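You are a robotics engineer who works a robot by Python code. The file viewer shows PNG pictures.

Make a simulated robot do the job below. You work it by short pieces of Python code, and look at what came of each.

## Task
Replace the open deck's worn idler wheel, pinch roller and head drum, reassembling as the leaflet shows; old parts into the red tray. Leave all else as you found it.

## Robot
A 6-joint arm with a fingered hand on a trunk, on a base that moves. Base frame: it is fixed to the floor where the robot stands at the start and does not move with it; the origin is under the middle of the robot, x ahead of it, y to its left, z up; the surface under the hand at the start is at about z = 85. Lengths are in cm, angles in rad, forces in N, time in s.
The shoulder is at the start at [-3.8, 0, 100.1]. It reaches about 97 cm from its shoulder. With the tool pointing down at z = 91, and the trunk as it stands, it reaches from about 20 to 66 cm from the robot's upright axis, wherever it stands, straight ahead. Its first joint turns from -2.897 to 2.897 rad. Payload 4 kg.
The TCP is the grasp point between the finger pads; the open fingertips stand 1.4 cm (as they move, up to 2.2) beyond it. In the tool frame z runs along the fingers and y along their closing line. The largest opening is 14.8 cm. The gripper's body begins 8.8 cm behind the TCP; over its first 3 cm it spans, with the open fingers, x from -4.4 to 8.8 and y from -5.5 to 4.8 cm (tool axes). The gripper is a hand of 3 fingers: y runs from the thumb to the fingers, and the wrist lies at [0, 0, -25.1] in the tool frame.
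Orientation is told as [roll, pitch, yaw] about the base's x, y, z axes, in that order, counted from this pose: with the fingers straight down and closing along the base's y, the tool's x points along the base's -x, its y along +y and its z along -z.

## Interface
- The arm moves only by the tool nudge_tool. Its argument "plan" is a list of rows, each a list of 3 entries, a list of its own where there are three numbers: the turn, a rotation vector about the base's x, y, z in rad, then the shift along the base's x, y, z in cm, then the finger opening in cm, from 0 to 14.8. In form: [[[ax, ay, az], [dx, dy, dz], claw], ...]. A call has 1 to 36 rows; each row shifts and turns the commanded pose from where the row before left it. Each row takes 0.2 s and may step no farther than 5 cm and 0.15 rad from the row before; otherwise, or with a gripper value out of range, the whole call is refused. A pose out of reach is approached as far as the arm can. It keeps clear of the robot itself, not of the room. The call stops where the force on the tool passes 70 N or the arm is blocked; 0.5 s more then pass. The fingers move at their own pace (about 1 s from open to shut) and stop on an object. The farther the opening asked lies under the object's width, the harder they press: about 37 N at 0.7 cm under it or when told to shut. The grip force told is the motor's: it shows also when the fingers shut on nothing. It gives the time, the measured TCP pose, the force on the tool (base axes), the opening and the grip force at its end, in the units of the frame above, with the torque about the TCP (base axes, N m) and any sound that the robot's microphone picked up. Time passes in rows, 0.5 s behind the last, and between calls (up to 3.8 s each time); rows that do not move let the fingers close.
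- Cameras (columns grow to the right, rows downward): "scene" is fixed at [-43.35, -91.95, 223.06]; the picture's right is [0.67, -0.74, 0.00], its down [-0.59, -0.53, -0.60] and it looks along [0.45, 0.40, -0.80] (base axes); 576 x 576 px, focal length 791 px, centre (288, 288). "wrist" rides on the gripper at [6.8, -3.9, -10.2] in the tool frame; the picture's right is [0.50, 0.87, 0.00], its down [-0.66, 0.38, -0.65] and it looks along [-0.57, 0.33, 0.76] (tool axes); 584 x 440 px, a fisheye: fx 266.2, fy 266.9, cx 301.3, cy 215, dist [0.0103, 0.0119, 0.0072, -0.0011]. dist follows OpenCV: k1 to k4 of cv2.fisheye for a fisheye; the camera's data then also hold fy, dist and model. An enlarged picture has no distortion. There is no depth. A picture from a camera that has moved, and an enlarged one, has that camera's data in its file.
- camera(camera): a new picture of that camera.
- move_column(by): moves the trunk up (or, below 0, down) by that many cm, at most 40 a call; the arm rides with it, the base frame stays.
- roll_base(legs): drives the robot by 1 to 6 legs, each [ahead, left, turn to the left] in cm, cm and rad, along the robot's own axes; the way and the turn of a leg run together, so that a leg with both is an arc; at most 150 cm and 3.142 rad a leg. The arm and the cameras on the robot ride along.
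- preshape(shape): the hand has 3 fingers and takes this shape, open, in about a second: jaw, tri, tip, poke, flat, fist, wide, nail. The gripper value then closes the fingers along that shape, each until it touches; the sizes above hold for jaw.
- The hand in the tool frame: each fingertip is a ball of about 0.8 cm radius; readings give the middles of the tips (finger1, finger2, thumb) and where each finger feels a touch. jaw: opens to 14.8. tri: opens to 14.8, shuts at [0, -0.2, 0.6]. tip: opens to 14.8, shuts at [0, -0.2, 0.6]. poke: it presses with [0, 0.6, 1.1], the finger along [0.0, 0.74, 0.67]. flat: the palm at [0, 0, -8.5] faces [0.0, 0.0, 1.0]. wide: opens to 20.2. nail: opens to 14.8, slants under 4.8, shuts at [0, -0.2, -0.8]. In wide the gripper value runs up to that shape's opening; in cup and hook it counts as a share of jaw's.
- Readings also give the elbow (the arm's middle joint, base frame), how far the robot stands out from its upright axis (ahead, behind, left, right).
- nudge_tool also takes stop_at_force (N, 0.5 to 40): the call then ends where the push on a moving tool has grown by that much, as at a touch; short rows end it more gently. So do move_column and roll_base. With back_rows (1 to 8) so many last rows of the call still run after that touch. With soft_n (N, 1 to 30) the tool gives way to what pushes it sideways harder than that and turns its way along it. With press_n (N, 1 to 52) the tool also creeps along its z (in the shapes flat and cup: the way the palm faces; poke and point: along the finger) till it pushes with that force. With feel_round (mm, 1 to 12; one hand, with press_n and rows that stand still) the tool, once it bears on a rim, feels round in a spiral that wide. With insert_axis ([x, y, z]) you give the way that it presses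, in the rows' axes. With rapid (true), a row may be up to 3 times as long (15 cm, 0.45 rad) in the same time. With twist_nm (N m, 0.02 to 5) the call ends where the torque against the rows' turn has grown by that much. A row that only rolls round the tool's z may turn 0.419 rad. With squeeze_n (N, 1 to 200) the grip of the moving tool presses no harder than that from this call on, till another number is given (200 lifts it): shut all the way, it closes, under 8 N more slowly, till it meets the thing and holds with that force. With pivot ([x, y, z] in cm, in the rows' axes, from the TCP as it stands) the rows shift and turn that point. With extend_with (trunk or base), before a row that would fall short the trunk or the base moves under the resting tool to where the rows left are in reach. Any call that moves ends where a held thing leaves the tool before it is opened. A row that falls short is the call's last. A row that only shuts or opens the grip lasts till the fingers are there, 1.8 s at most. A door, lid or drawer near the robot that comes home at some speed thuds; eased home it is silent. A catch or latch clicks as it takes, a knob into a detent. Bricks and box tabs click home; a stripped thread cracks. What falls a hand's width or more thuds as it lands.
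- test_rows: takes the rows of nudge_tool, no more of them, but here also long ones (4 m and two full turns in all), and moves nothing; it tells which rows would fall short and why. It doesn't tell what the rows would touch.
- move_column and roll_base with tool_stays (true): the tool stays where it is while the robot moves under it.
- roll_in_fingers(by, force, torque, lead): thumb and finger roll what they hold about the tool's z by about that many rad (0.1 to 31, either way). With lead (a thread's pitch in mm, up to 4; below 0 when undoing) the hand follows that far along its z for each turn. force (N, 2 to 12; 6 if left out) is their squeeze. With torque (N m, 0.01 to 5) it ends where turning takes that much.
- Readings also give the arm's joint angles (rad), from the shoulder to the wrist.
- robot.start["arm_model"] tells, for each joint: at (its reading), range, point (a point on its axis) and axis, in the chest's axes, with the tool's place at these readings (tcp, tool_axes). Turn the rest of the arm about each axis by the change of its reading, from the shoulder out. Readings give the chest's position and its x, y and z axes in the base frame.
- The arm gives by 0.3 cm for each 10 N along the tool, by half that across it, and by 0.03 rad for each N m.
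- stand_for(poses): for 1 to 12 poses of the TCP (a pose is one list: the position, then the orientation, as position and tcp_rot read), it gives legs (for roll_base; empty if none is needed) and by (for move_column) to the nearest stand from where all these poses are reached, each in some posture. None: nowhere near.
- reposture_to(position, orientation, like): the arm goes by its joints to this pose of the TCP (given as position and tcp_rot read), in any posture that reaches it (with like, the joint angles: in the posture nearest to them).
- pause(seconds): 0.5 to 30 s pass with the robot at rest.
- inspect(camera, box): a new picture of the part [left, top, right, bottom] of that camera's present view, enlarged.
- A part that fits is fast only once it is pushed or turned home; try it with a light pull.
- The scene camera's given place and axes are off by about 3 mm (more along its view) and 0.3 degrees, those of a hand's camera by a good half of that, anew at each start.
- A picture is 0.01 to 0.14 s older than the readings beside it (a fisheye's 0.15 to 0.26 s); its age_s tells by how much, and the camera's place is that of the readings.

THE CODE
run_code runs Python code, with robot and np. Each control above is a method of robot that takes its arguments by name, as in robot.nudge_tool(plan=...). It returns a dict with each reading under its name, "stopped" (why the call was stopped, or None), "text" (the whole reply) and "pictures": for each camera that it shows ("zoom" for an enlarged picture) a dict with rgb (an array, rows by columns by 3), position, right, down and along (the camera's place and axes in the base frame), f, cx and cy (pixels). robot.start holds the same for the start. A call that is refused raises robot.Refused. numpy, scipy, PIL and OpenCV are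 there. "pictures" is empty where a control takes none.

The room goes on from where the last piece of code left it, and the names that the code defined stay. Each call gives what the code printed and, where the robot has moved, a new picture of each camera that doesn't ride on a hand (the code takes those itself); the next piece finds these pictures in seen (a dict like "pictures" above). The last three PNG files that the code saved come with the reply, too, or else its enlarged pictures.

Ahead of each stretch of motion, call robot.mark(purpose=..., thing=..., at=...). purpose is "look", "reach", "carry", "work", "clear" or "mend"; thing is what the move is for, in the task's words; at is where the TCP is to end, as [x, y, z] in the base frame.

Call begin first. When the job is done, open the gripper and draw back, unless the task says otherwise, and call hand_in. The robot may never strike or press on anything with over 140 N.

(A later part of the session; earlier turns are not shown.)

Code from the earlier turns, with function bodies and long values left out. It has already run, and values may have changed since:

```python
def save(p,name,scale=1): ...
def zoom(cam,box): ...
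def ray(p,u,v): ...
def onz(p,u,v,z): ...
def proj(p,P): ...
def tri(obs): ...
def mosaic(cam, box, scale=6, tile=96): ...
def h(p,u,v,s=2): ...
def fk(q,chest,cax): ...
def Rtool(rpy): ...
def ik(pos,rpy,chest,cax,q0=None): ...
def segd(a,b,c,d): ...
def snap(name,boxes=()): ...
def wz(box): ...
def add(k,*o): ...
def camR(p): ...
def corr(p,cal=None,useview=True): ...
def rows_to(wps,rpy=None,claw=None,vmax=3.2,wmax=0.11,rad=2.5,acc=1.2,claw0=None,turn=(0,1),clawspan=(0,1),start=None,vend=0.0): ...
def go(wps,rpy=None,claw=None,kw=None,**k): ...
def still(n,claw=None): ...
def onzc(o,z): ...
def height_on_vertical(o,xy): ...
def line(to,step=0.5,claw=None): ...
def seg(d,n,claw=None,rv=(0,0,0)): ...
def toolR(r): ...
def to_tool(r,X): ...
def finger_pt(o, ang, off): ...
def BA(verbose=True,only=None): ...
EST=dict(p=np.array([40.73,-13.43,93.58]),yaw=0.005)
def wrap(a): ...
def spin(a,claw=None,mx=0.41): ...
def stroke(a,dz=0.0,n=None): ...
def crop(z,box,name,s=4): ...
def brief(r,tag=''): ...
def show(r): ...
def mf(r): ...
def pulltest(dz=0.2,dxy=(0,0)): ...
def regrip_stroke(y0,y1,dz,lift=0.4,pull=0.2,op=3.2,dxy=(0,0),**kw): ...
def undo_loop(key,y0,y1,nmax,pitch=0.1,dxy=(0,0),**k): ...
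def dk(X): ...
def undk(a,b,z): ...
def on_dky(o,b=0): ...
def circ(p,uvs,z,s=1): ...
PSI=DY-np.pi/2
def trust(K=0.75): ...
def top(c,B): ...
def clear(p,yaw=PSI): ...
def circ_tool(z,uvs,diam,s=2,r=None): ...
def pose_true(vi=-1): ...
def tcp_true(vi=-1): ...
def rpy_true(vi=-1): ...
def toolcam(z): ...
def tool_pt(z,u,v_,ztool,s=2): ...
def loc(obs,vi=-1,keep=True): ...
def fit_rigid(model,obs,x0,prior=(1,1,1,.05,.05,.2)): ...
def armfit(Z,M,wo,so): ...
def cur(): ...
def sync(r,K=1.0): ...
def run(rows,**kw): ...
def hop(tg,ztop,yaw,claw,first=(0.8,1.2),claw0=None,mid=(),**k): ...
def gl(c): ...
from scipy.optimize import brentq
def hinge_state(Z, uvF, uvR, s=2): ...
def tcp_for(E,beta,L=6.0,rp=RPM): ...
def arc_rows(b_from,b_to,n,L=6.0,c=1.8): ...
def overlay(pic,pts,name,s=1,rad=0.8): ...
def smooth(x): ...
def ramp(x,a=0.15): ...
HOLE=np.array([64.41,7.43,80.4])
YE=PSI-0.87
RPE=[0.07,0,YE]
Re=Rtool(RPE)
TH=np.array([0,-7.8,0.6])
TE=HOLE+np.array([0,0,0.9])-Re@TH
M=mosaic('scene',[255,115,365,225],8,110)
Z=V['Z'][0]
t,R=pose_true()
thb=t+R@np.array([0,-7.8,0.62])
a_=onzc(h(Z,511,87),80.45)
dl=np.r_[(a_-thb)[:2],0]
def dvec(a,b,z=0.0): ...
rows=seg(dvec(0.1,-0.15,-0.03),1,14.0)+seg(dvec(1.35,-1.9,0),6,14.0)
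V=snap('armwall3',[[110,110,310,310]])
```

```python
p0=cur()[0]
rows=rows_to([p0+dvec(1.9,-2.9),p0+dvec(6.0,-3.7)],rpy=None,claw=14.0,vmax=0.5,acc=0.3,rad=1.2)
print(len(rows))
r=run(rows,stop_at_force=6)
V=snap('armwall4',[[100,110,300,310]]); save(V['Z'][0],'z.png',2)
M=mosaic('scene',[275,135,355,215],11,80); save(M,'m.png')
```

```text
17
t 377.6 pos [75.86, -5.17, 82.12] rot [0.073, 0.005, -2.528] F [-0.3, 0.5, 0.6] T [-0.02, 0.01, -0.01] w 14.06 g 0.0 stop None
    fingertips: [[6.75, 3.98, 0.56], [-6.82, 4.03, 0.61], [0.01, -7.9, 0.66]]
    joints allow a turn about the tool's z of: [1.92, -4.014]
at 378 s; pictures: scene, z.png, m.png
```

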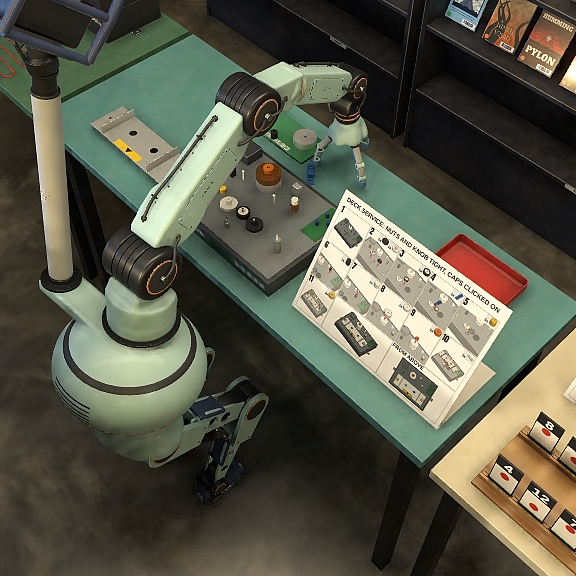

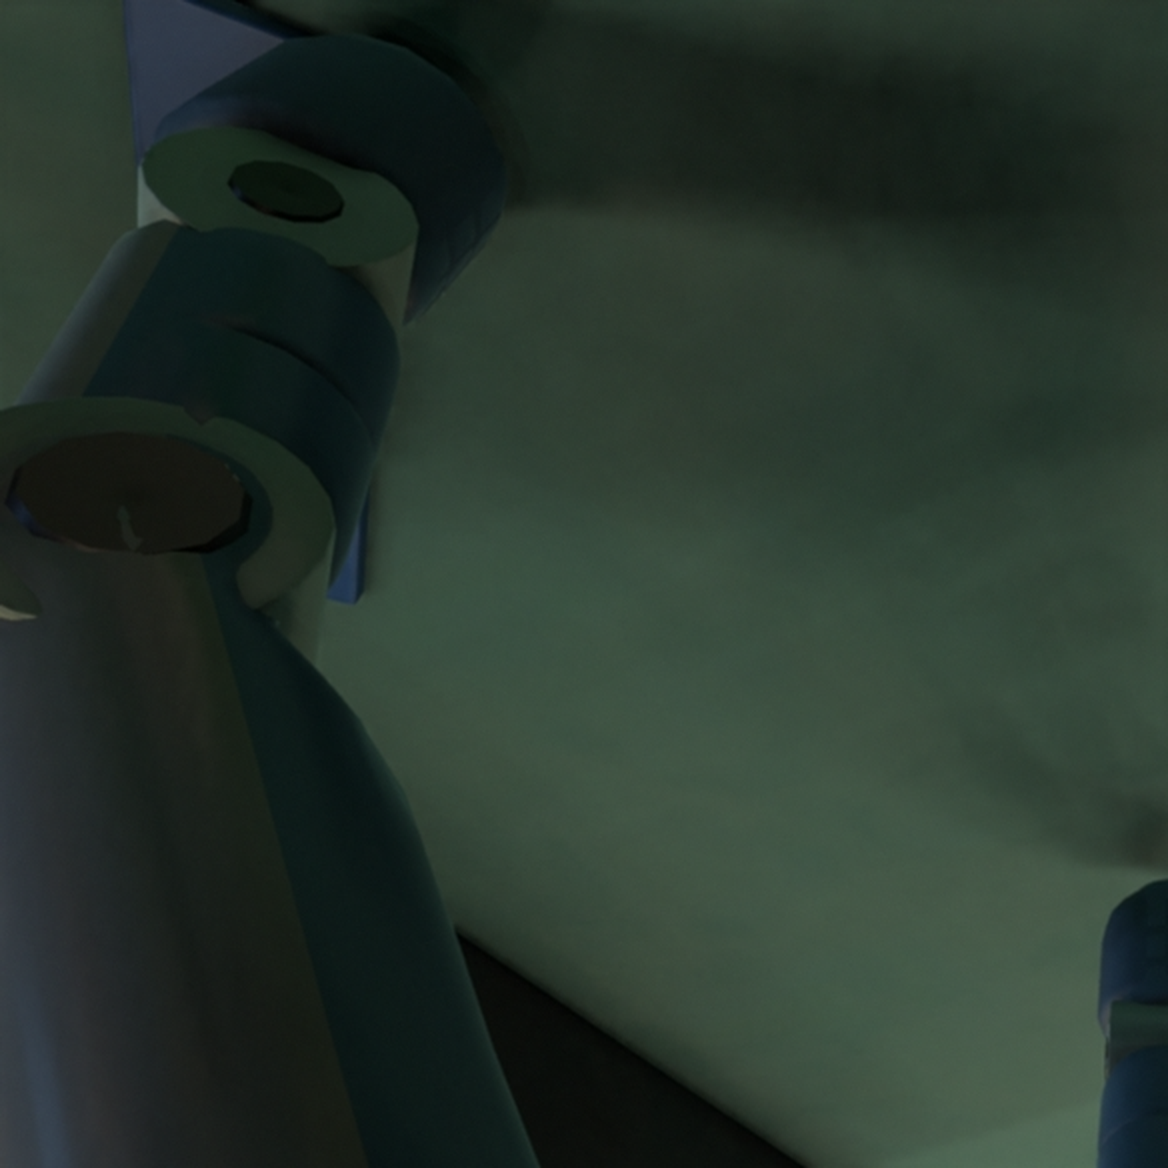

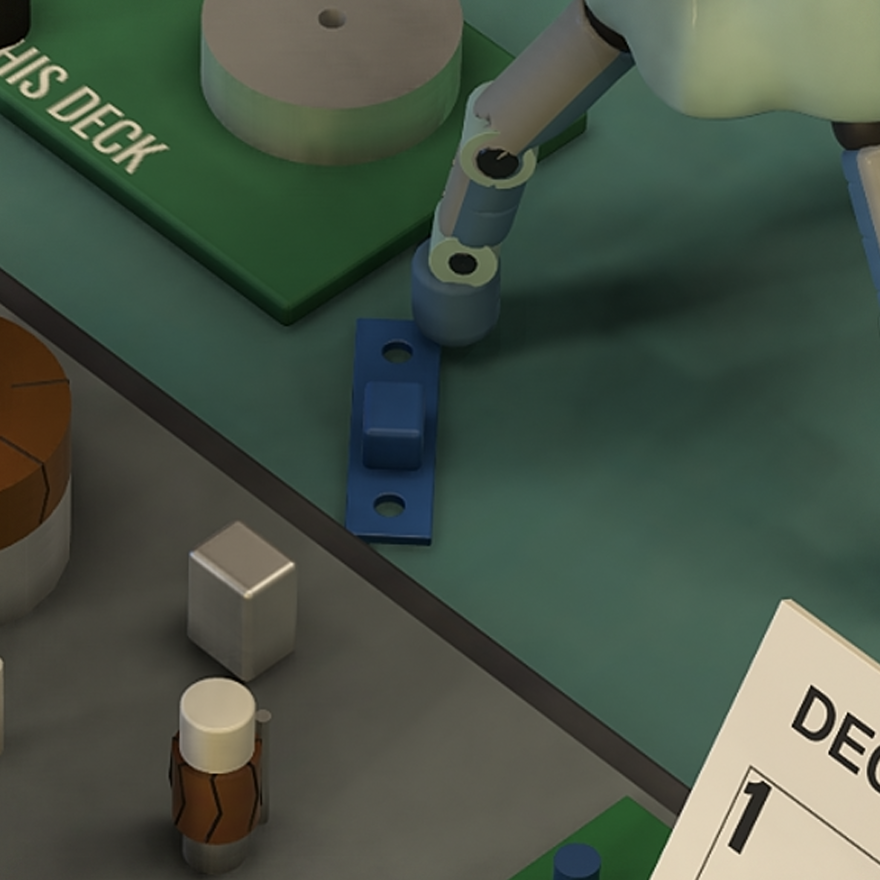

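```python
fhs=onzc((M,397,351),80.38); rhs=onzc((M,389,504),80.38)
print(fhs,rhs,np.linalg.norm(fhs-rhs),dk(fhs),dk(rhs))
uf=(fhs-rhs)[:2]/np.linalg.norm((fhs-rhs)[:2]); thd=np.arctan2(uf[1],uf[0]); YD=thd+np.pi/2-2*np.pi
blk=fhs[:2]-3.02*uf; print(thd,YD,blk,dk(np.r_[blk,80]))
for k in (1,2):
    a=thd+k*2*np.pi/3
    for rr in (5.3,6.5): print(np.round(dk(np.r_[blk+rr*np.array([np.cos(a),np.sin(a)]),80]),2))
```

```text
[69.9   1.88 80.38] [66.03 -1.26 80.38] 4.980979069606586 [27.91  4.18 80.38] [24.31  0.74 80.38]
0.6817537437249017 -4.030635236659788 [67.56 -0.02] [25.72  2.1  80.  ]
[20.64  3.58 80.  ]
[19.48  3.92 80.  ]
[26.98 -3.05 80.  ]
[27.26 -4.22 80.  ]
at 378 s; pictures: none, as the robot has not moved
```

```python
W=V['W']
def on_plane(uv,n,d,pic=None):
    pic=pic or W
    a=tool_pt(pic,uv[0],uv[1],0.0); b=tool_pt(pic,uv[0],uv[1],1.0); n=np.array(n)
    return a+(d-n@a)/(n@(b-a))*(b-a)
for nm,uv in [('PIP 2.7',(334,397)),('DIP 2.7',(480,353)),('PIP outer 2.7',(280,400)),('PIP shut',(415,418)),('DIP shut',(546,379)),('PIP 14',(212,384)),('DIP 14',(274,272))]:
    print(nm,np.round(on_plane(uv,[1,0,0],0.9),2))
nf=np.array([0.5,-0.866,0]); df=np.array([0.866,0.5,0])
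for nm,uv in [('f PIP 2.7',(853,398)),('f DIP 2.7',(738,330)),('f PIP shut',(783,420)),('f PIP 14',(975,386))]:
    X=on_plane(uv,nf,0.9); print(nm,'r',round(X@df,2),'z',round(X[2],2))
```

```text
PIP 2.7 [ 0.9  -5.13 -4.27]
DIP 2.7 [ 0.9  -3.13 -1.6 ]
PIP outer 2.7 [ 0.9  -5.83 -4.78]
PIP shut [ 0.9  -3.81 -4.  ]
DIP shut [ 0.9  -1.68 -1.48]
PIP 14 [ 0.9  -6.89 -5.05]
DIP 14 [ 0.9  -7.52 -1.88]
f PIP 2.7 r 5.08 z -4.29
f DIP 2.7 r 3.79 z -1.26
f PIP shut r 3.93 z -4.13
f PIP 14 r 6.8 z -5.07
at 378 s; pictures: none, as the robot has not moved
```

```python
p0=cur()[0]
robot.mark(purpose='reach',thing='blue arm',at=[float(blk[0]),float(blk[1]),81.75])
rows=rows_to([p0+np.array([0,0,3.6]),[blk[0]+0.1,blk[1],85.8],[blk[0]+0.1,blk[1],83.5]],rpy=[0,0,YD],claw=2.35,vmax=1.2,acc=0.5,wmax=0.12,rad=[1.5,1.2],turn=(0.1,0.9),clawspan=(0.15,0.7))
print(len(rows))
r=run(rows+still(2,2.35))
V=snap('armre4',[[215,110,395,290]]); save(V['Z'][0],'z.png',2)
M=mosaic('scene',[275,135,355,215],11,80); save(M,'m.png'); print(EST)
```

```text
20
t 382.0 pos [67.63, -0.02, 83.66] rot [0.001, -0.006, 2.258] F [-0.4, 0.4, -0.8] T [-0.02, -0.03, -0.01] w 2.33 g 0.1 stop None
    mean force: [-0.03, 0.0, 0.22]
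    fingertips: [[1.72, 1.03, 0.57], [-1.74, 1.02, 0.6], [0.0, -1.97, 0.62]]
    joints allow a turn about the tool's z of: [0.349, -5.411]
{'p': array([67.65, -0.02, 83.56]), 'yaw': np.float64(-4.027910908745611), 'tilt': array([ 0.  , -0.01])}
at 382 s; pictures: scene, z.png, m.png
```

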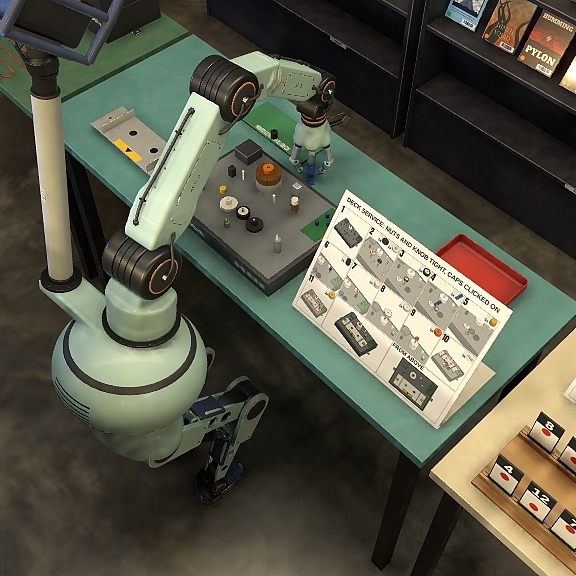

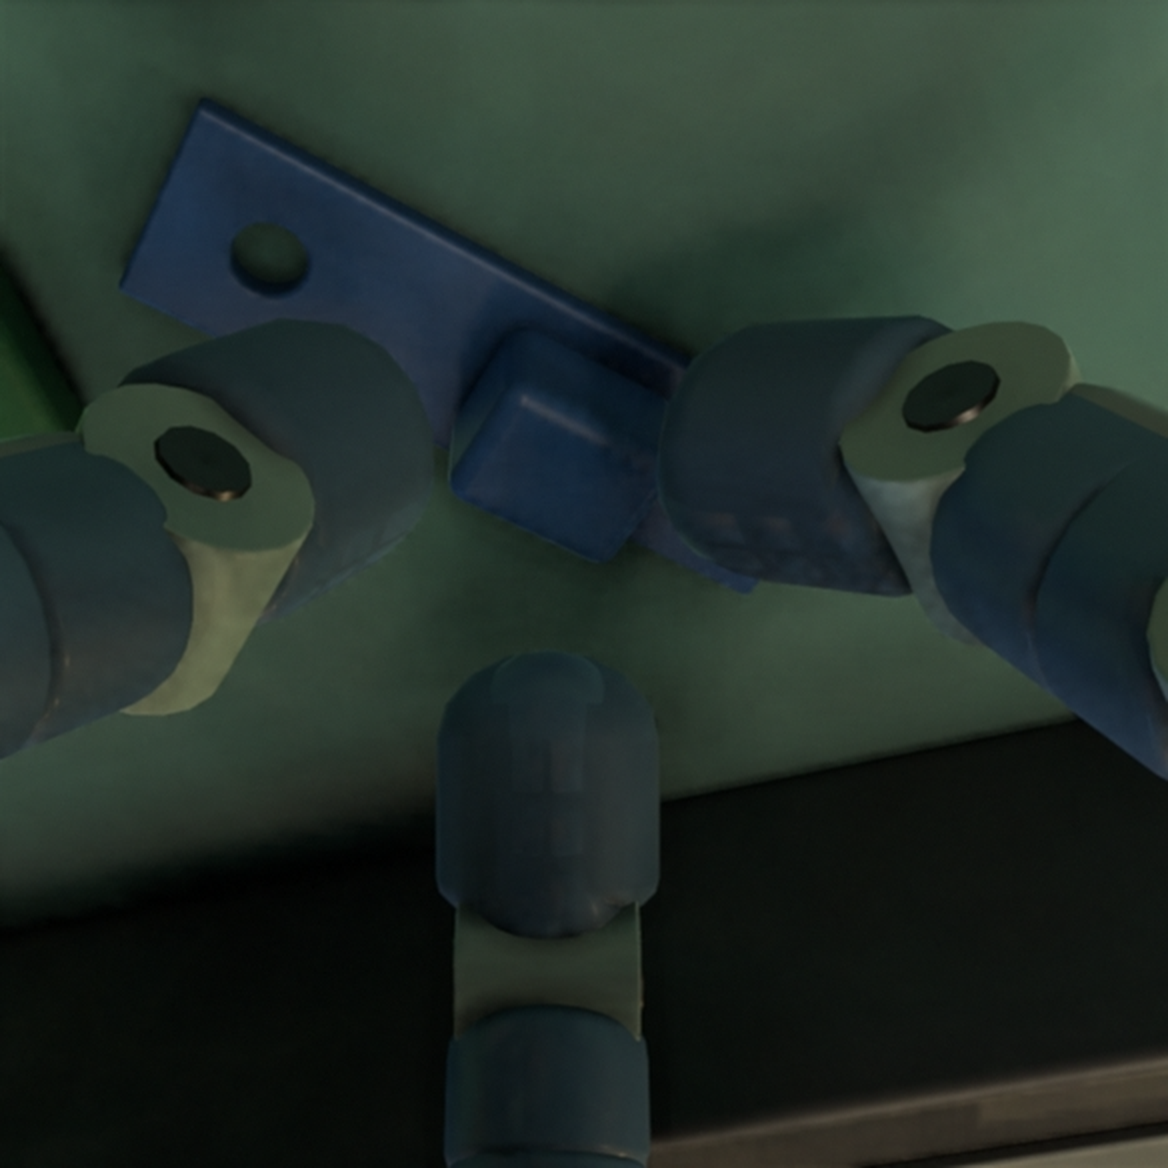

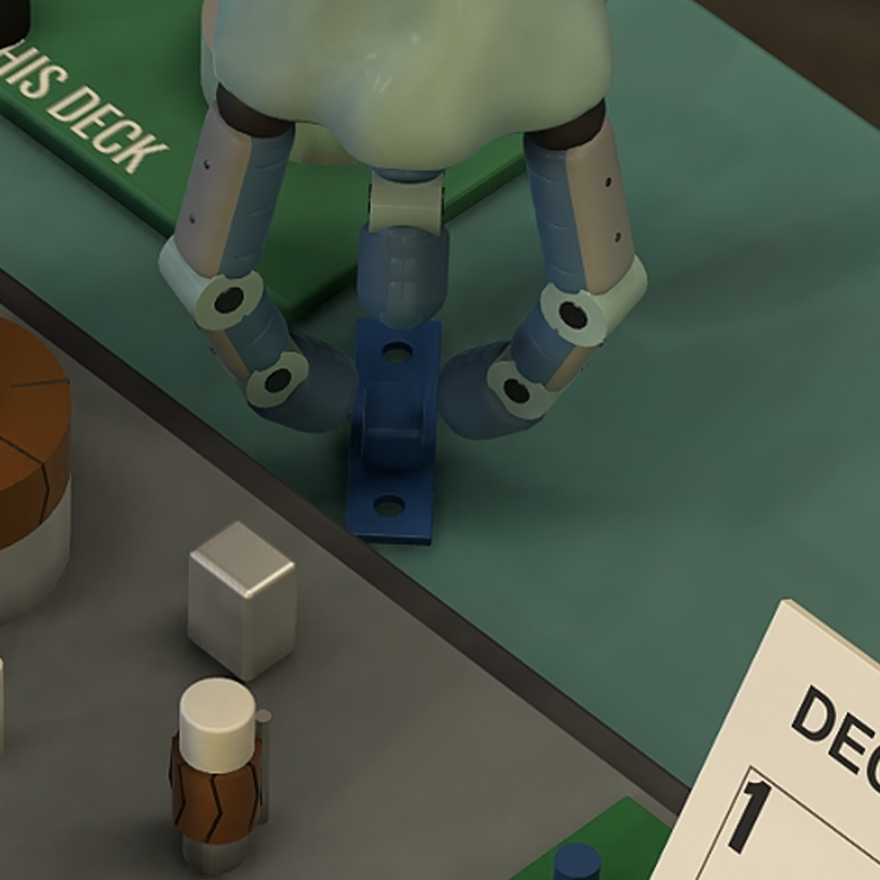

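```python
Z=V['Z'][0]
for zt in (3.0,3.1,3.2):
    a=tool_pt(Z,120,286,zt); b=tool_pt(Z,752,594,zt); print(zt,np.round(a,2),np.round(b,2),np.linalg.norm(a-b),np.round(tool_pt(Z,270,260,zt),2))
hh=tool_pt(Z,270,260,3.07)
t,R=pose_true()
dl=R@np.array([hh[0]-0.04,hh[1]+3.1-0.1,0]); dl[2]=0; print(dl)
rows=[[[0,0,-0.008],(dl/2+np.array([0,0,-0.3])).tolist(),2.35]]*2+seg([0,0,-0.7],2,2.35)+seg([0,0,-0.7],7,2.35)
r=run(rows,stop_at_force=2.0)
V=snap('armre5',[[215,110,395,290]]); save(V['Z'][0],'z.png',2)
```

```text
3.0 [-0.87 -3.93  3.  ] [-0.91  3.09  3.  ] 7.020523581665402 [ 0.05 -2.84  3.  ]
3.1 [-0.93 -3.93  3.1 ] [-0.97  3.14  3.1 ] 7.073372520791401 [-0.   -2.84  3.1 ]
3.2 [-0.98 -3.93  3.2 ] [-1.03  3.19  3.2 ] 7.126221459917402 [-0.05 -2.83  3.2 ]
[-0.14 -0.08  0.  ]
t 384.8 pos [67.55, -0.11, 81.87] rot [-0.002, -0.005, 2.241] F [0.1, 0.3, 0.2] T [-0.02, 0.0, 0.01] w 2.38 g 0.0 stop stopped in row 11: the force on the tool changed by as much as was asked; the commanded pose now lies on the row's line, as far along as the tool got
    fingertips: [[1.72, 1.03, 0.57], [-1.74, 1.02, 0.6], [0.0, -1.97, 0.62]]
    touch: [-, -, [0.39, -2.08, 1.52]]
    joints allow a turn about the tool's z of: [0.349, -5.411]
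    stopped in row 11: the force on the tool changed by as much as was asked; the commanded pose now lies on the row's line, as far along as the tool got
at 385 s; pictures: scene, z.png
```

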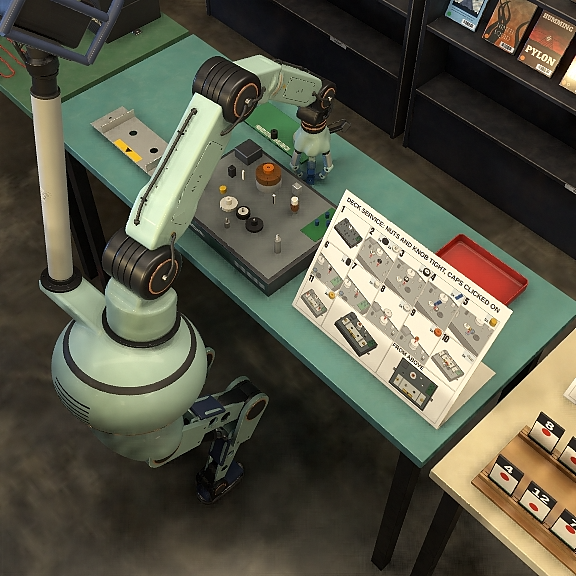

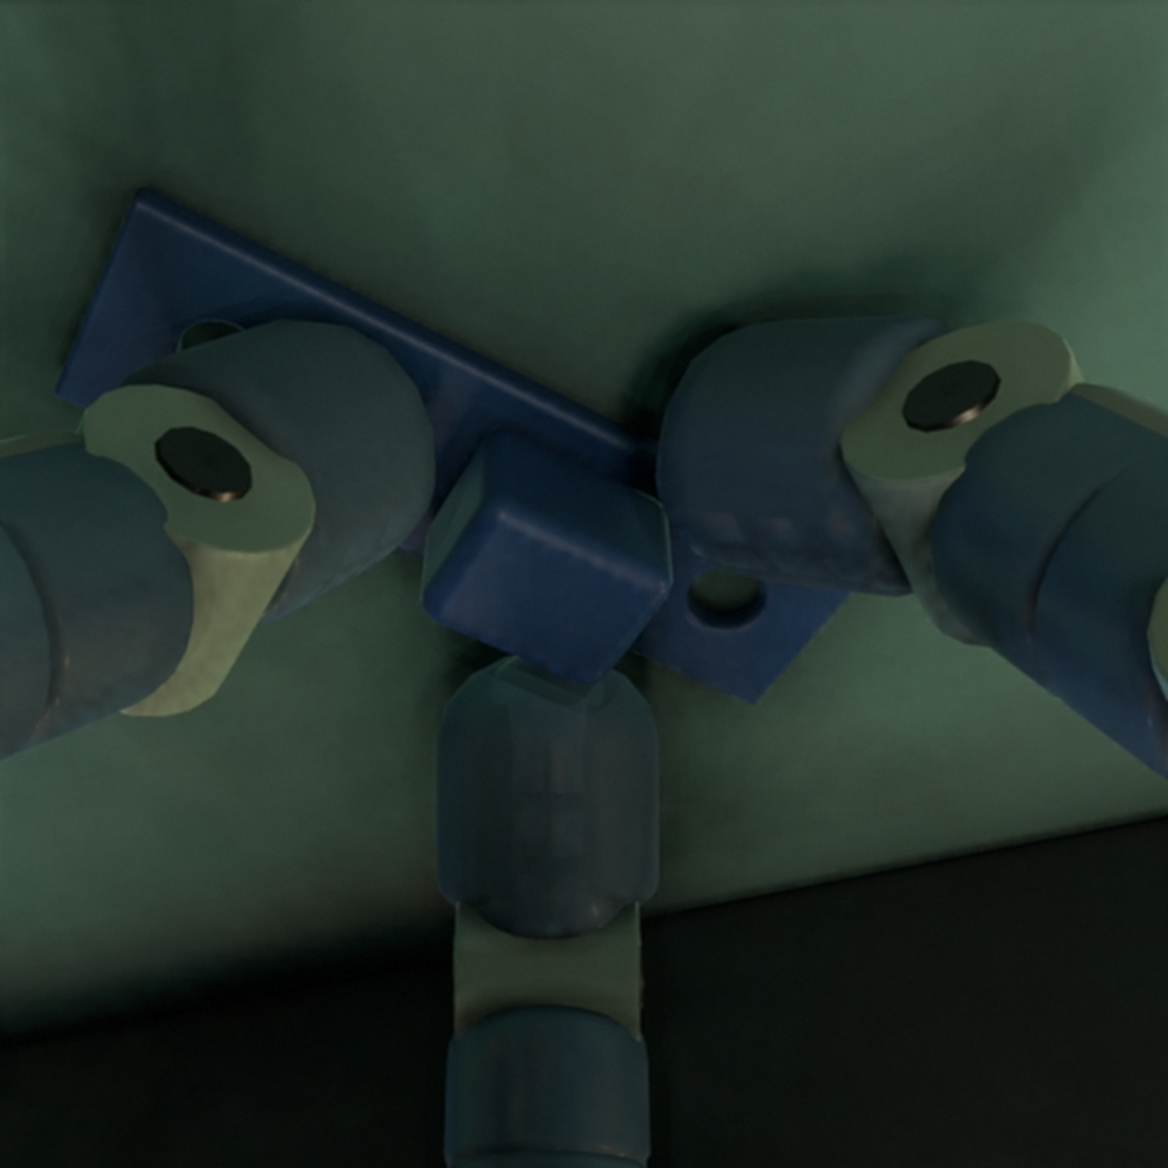

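```python
Z=V['Z'][0]
def armtool(Z,c2,c3,s=2):
    zt=brentq(lambda z:np.linalg.norm(tool_pt(Z,*c2,z,s)-tool_pt(Z,*c3,z,s))-7.0,-2,6)
    return round(zt,2),np.round(tool_pt(Z,*c2,zt,s),2),np.round(tool_pt(Z,*c3,zt,s),2)
print(armtool(Z,(57,392),(753,703)))
r=run([[[0,0,0],[0,0,-0.12],2.35]]+still(1,2.35)+still(2,1.95)+still(4,1.55),squeeze_n=3)
V=snap('armre6',[[215,110,395,290]]); save(V['Z'][0],'z0.png',2)
if r['grasp_force']>1.0:
    r=run(seg([0,0,0.25],1,1.55)+seg([0,0,0.65],2,1.55)+still(8,1.55))
    V=snap('armre7',[[215,110,395,290]]); save(V['Z'][0],'z.png',2)
    M=mosaic('scene',[275,135,355,215],11,80); save(M,'m.png'); print(EST)
```

```text
(1.26, array([-1.03, -4.04,  1.26]), array([-0.99,  2.96,  1.26]))
t 386.5 pos [67.51, -0.16, 81.68] rot [0.0, -0.005, 2.241] F [-0.8, 0.5, -0.4] T [0.01, -0.03, 0.01] w 2.29 g 2.6 stop None
    mean force: [-0.01, 0.08, 0.91]
    fingertips: [[1.4, 0.78, 0.45], [-1.4, 0.78, 0.48], [0.02, -1.71, 0.5]]
    touch: [[0.72, 0.75, 0.4], [-0.74, 0.82, 0.4], -]
    joints allow a turn about the tool's z of: [0.349, -5.411]
t 387.5 pos [67.54, -0.28, 82.01] rot [0.0, -0.005, 2.241] F [0.3, 0.4, 0.4] T [0.01, 0.01, -0.02] w 2.11 g 2.8 stop stopped in row 3: the held thing left the tool; the commanded pose is now the measured one
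    fingertips: [[1.45, 0.85, 0.55], [-1.46, 0.72, 0.52], [-0.04, -1.62, 0.55]]
    touch: [[0.67, 0.78, 0.5], [-0.69, 0.69, 0.45], -]
    joints allow a turn about the tool's z of: [0.349, -5.411]
    stopped in row 3: the held thing left the tool; the commanded pose is now the measured one
{'p': array([67.54, -0.28, 82.01]), 'yaw': np.float64(-4.042185307179587), 'tilt': array([ 0.  , -0.01])}
at 387 s; pictures: scene, z0.png, z.png, m.png
```

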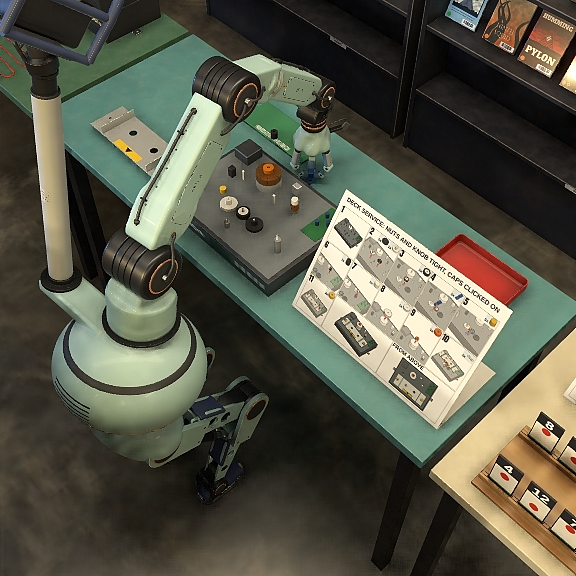

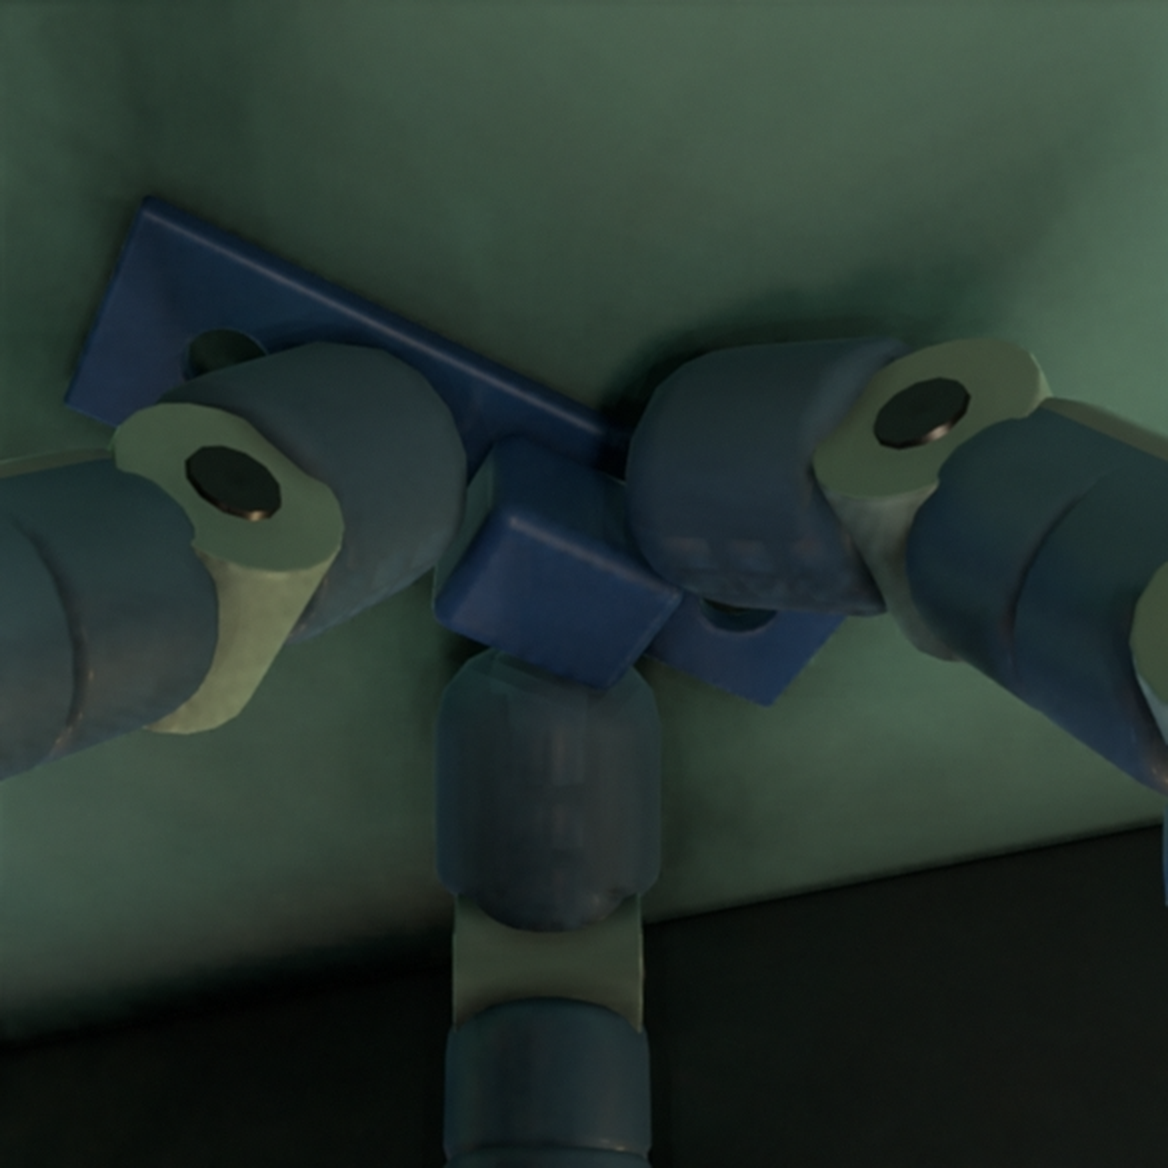

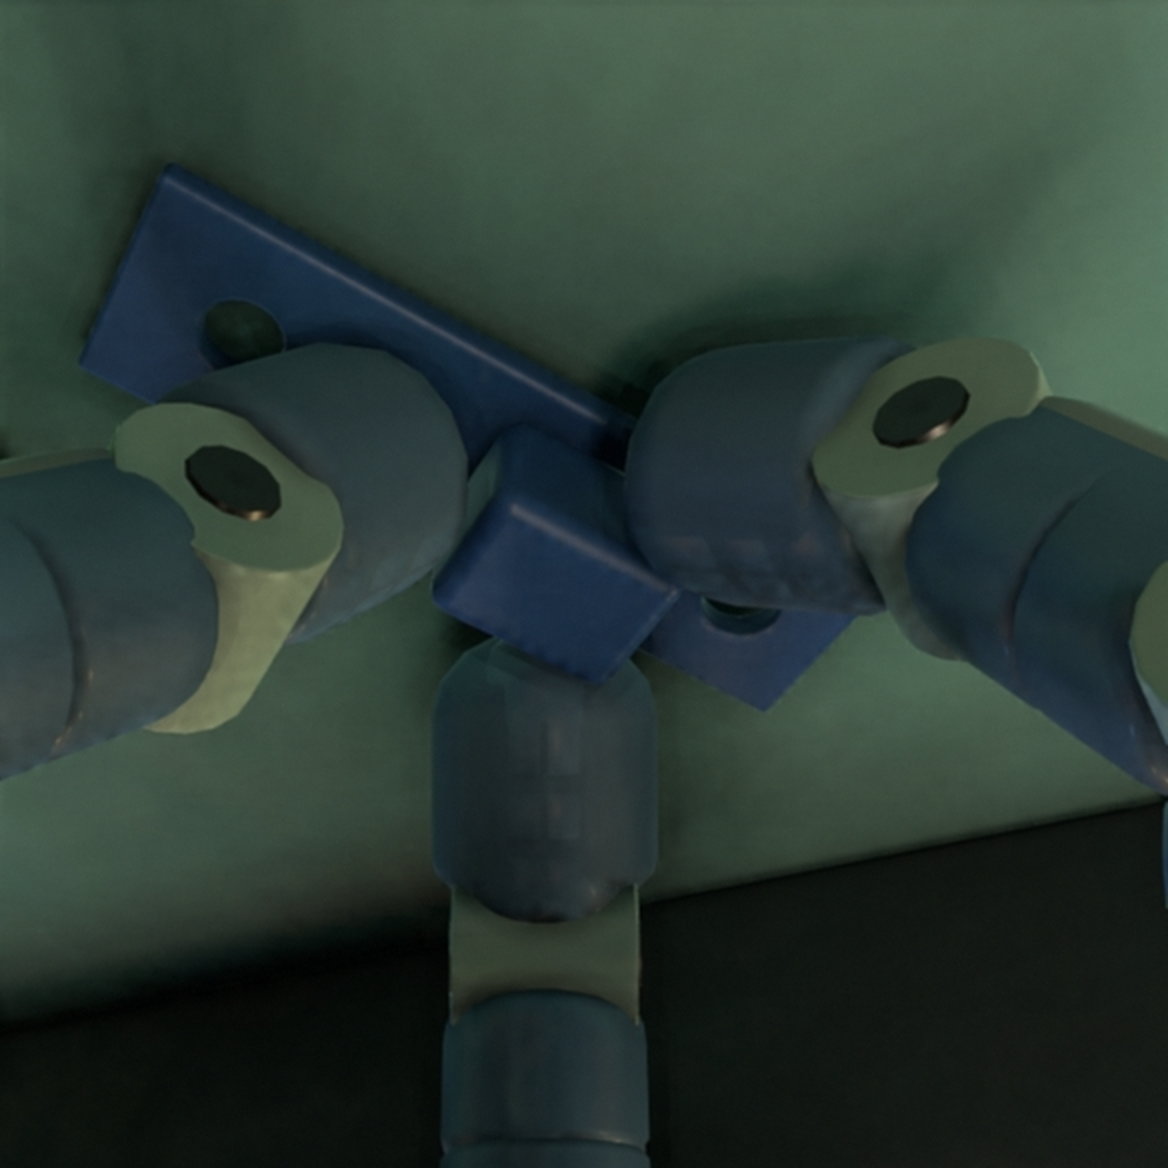

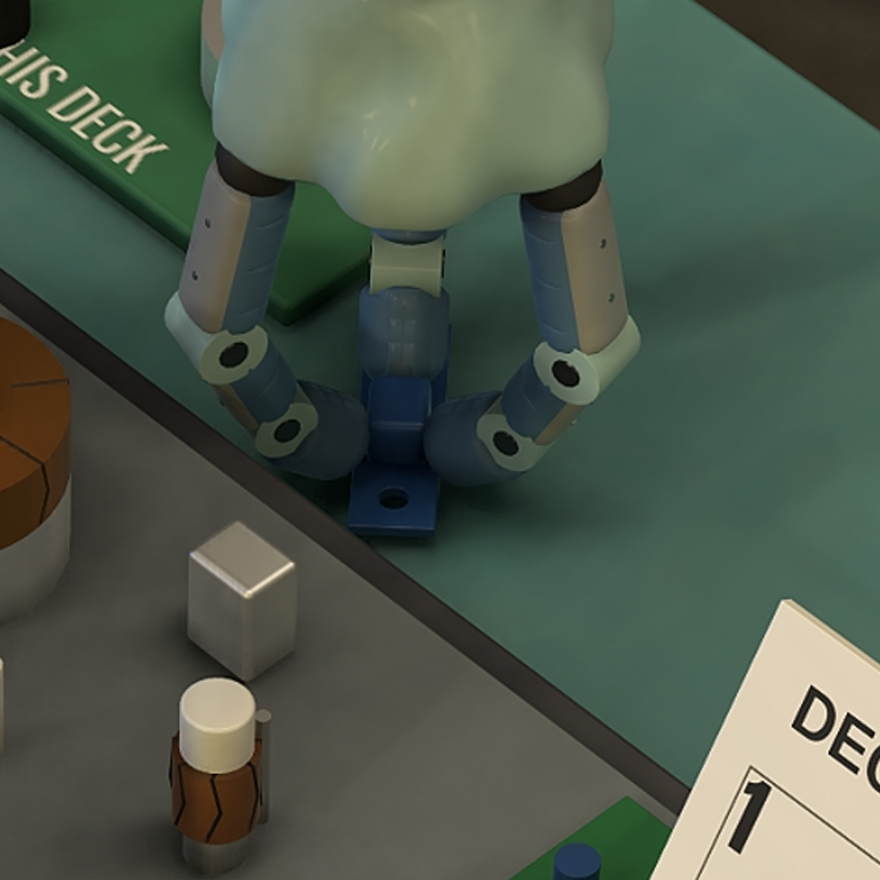

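```python
r=run(seg([0,0,0.8],3,1.55)+still(8,1.55))
V=snap('armre8',[[215,110,395,290]]); save(V['Z'][0],'z.png',2)
M=mosaic('scene',[275,135,355,215],11,80); save(M,'m.png'); print(EST)
```

```text
t 389.7 pos [67.5, -0.28, 82.73] rot [0.0, -0.005, 2.241] F [0.2, -0.5, -0.7] T [0.03, 0.0, 0.02] w 2.05 g 2.6 stop None
    mean force: [-0.01, 0.2, -0.24]
    fingertips: [[1.45, 0.85, 0.55], [-1.46, 0.72, 0.52], [-0.04, -1.62, 0.55]]
    touch: [[0.74, 0.78, 0.49], [-0.65, 0.63, 0.53], [0.04, -0.84, 0.47]]
    joints allow a turn about the tool's z of: [0.349, -5.411]
{'p': array([67.52, -0.28, 82.78]), 'yaw': np.float64(-4.042185307179587), 'tilt': array([ 0.  , -0.01])}
at 390 s; pictures: scene, z.png, m.png
```

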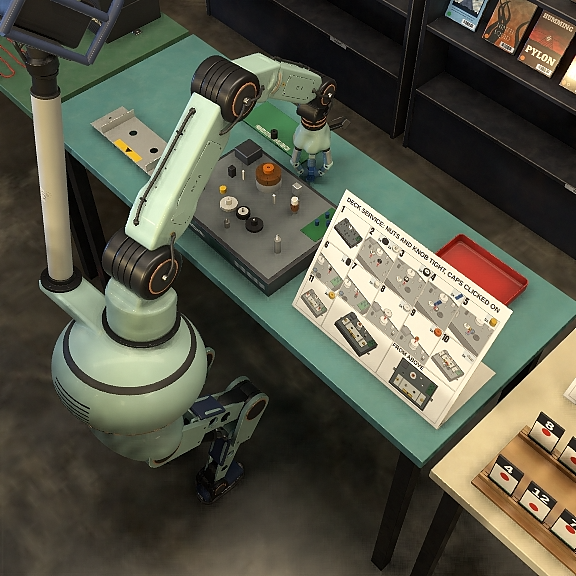

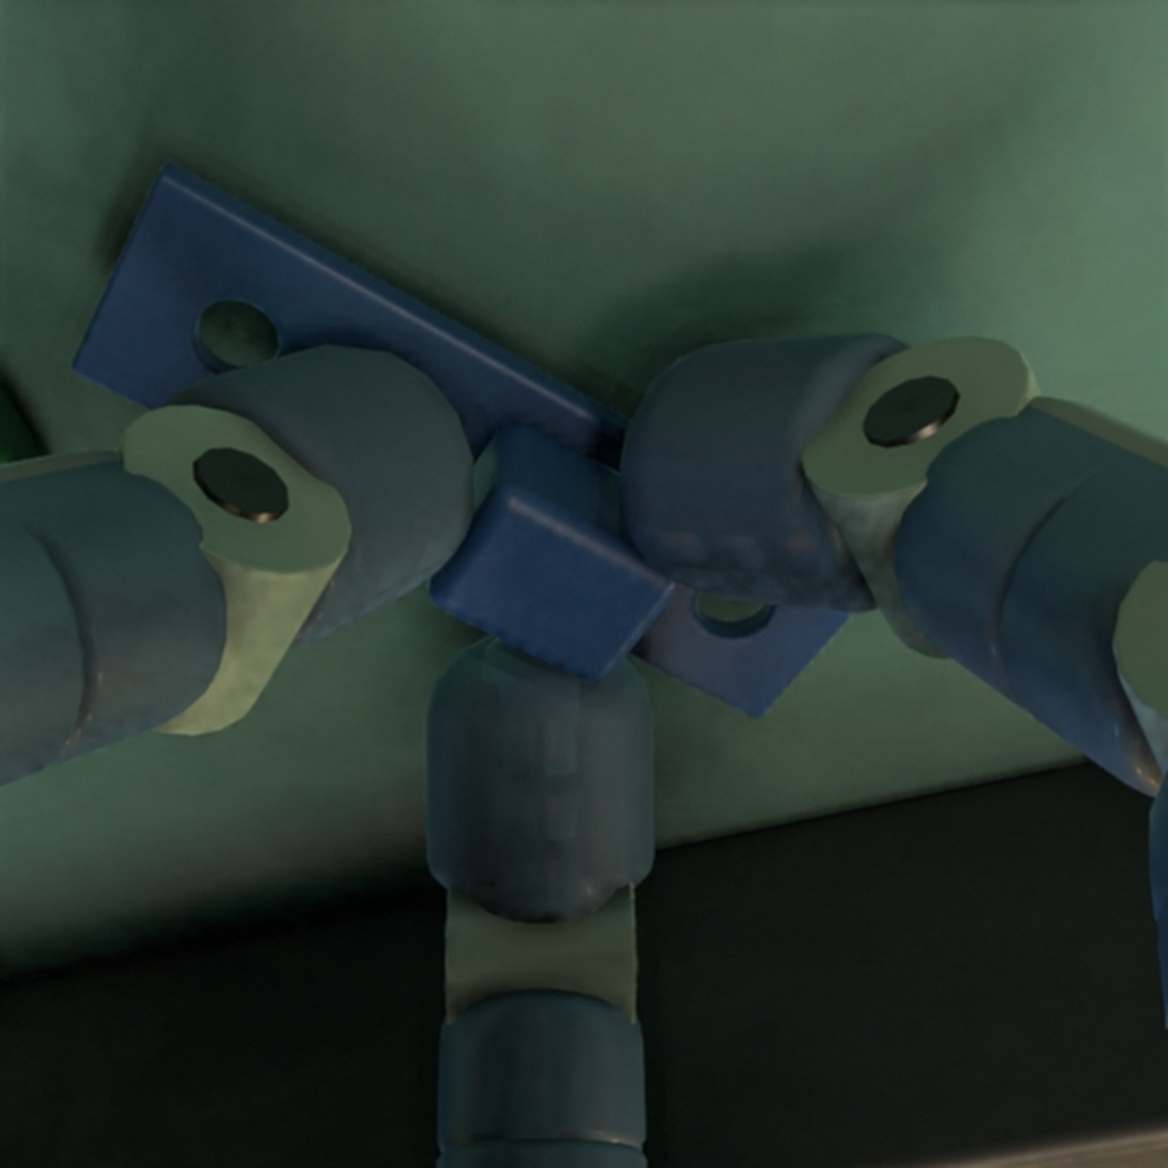

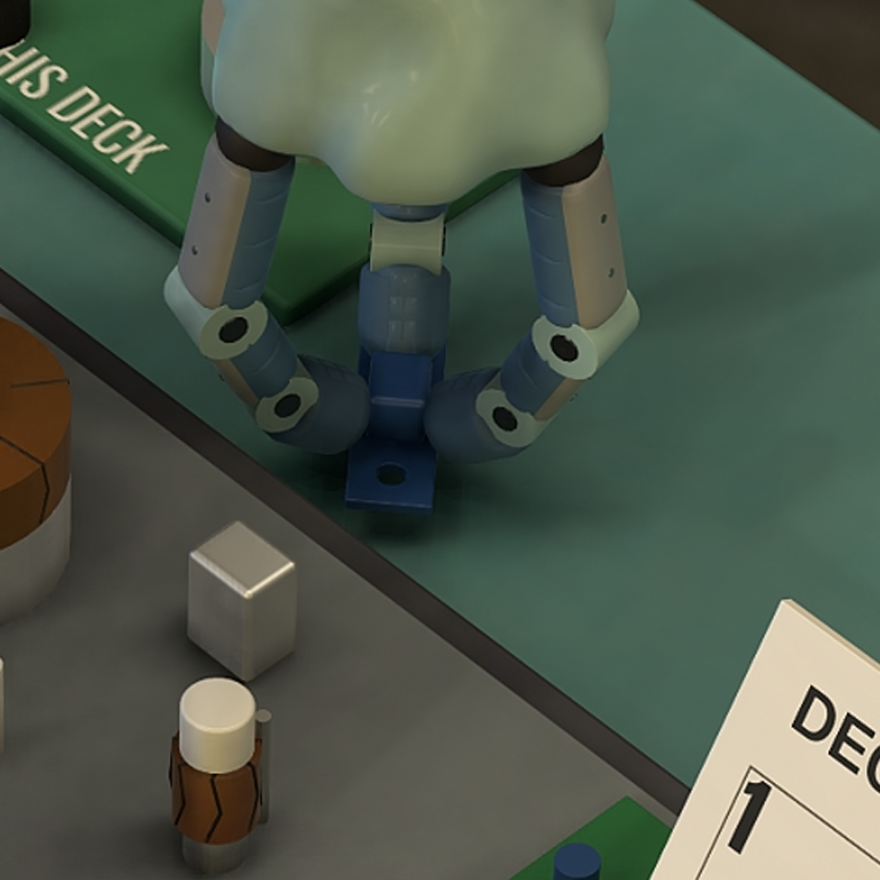

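```python
robot.mark(purpose='carry',thing='blue arm',at=[41.26,0.0,88.4])
rows=rows_to([[67.5,-0.3,93.4],[44.0,0.0,93.4],[41.3,0.03,92.0],[41.26,0.0,90.25]],rpy=[0,0,PSI],claw=1.55,vmax=2.0,acc=0.35,wmax=0.11,rad=[3.5,2,1],turn=(0.12,0.92))
print(len(rows))
r=run(rows+still(2,1.55))
V=snap('armover',[[220,110,380,270]]); save(V['Z'][0],'z.png',2)
M=mosaic('scene',[200,165,290,255],10,90); save(M,'m.png'); print(EST)
```

```text
34
t 397.0 pos [41.3, 0.23, 90.34] rot [-0.001, -0.003, -1.655] F [0.0, 0.6, -0.1] T [-0.02, 0.02, 0.0] w 2.05 g 3.0 stop None
    mean force: [0.14, 0.0, -0.37]
    fingertips: [[1.45, 0.85, 0.55], [-1.46, 0.72, 0.52], [-0.04, -1.62, 0.55]]
    touch: [[0.7, 0.87, 0.48], [-0.61, 0.74, 0.49], [-0.03, -0.91, 0.41]]
    joints allow a turn about the tool's z of: [2.618, -3.142]
{'p': array([41.28,  0.09, 90.29]), 'yaw': np.float64(-1.6532464908842592), 'tilt': array([-0., -0.])}
at 397 s; pictures: scene, z.png, m.png
```

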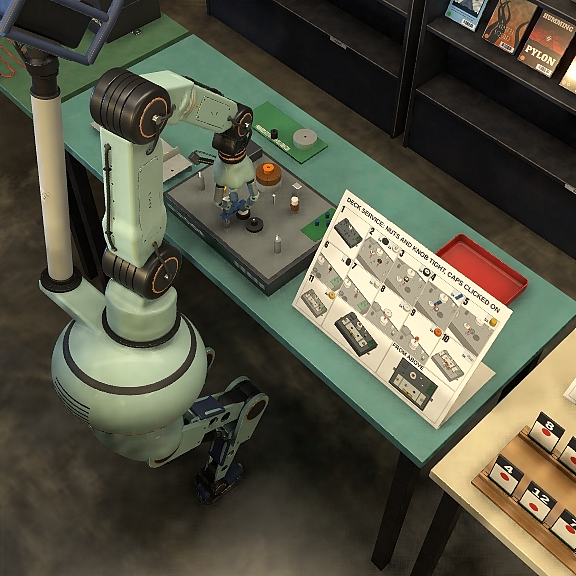

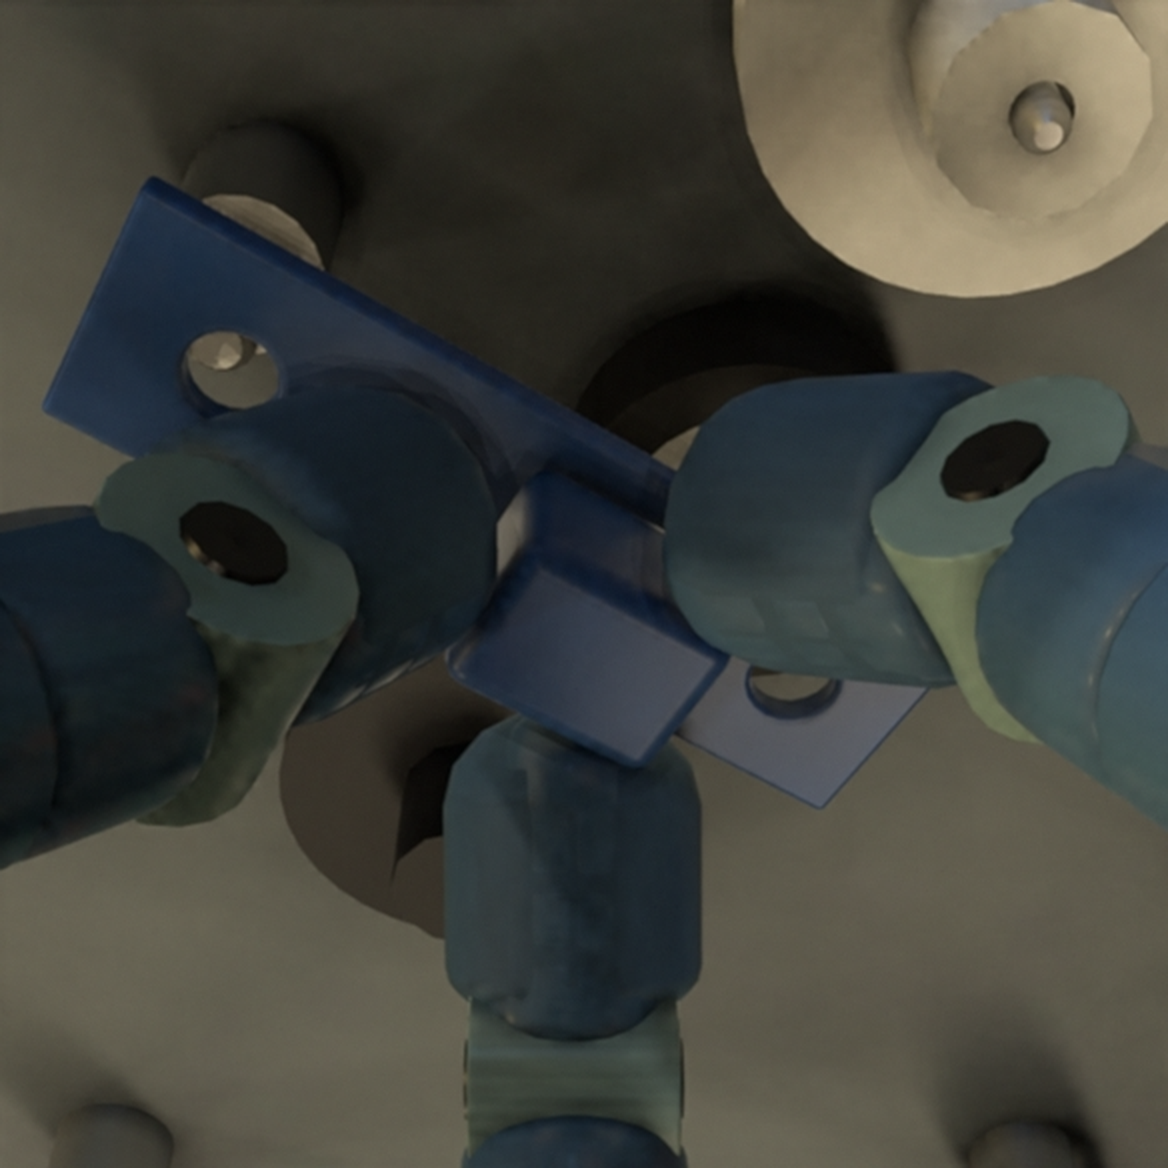

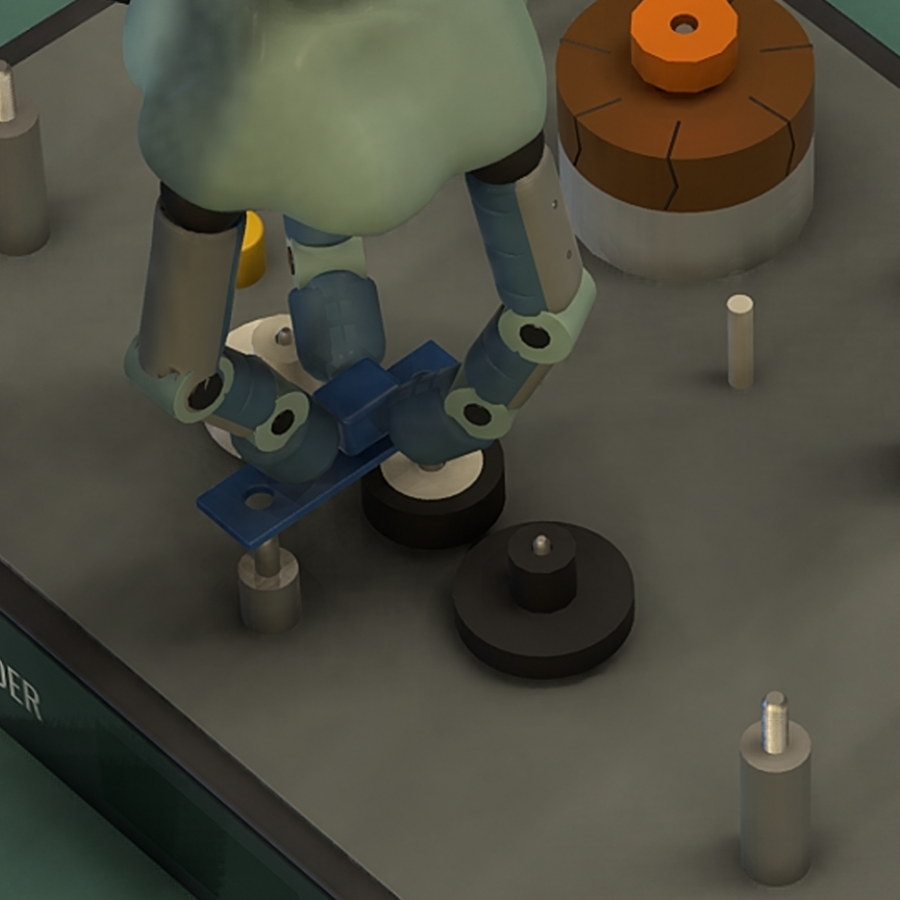

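```python
Z=V['Z'][0]
Z2=wz([250,200,450,400]); save(Z2,'z2.png',2)
t,R=loc([('spW',h(Z,1047,136)),('frontpin',h(Z,228,354))],keep=False)
armfit(Z,M,{'hA':(233,374),'c1':(147,186),'c2':(44,410),'c3':(822,808),'hB':(793,684)},{'hA':(259,497),'c1':(196,501),'c2':(250,543),'c4':(432,341)})
```

```text
loc [41.22  0.3  90.28] rpy [   -1.39    -1.85 -1655.3 ] res [0.05 0.03]
res [0.03 0.05 0.04 0.03 0.04 0.08 0.05 0.07 0.05]
x [0.08 0.24 1.93] [-46.26 -46.24 -28.62] hA [0.07 0.31 0.87] hB [0.04 0.19 1.51]
at 397 s; pictures: z2.png
```

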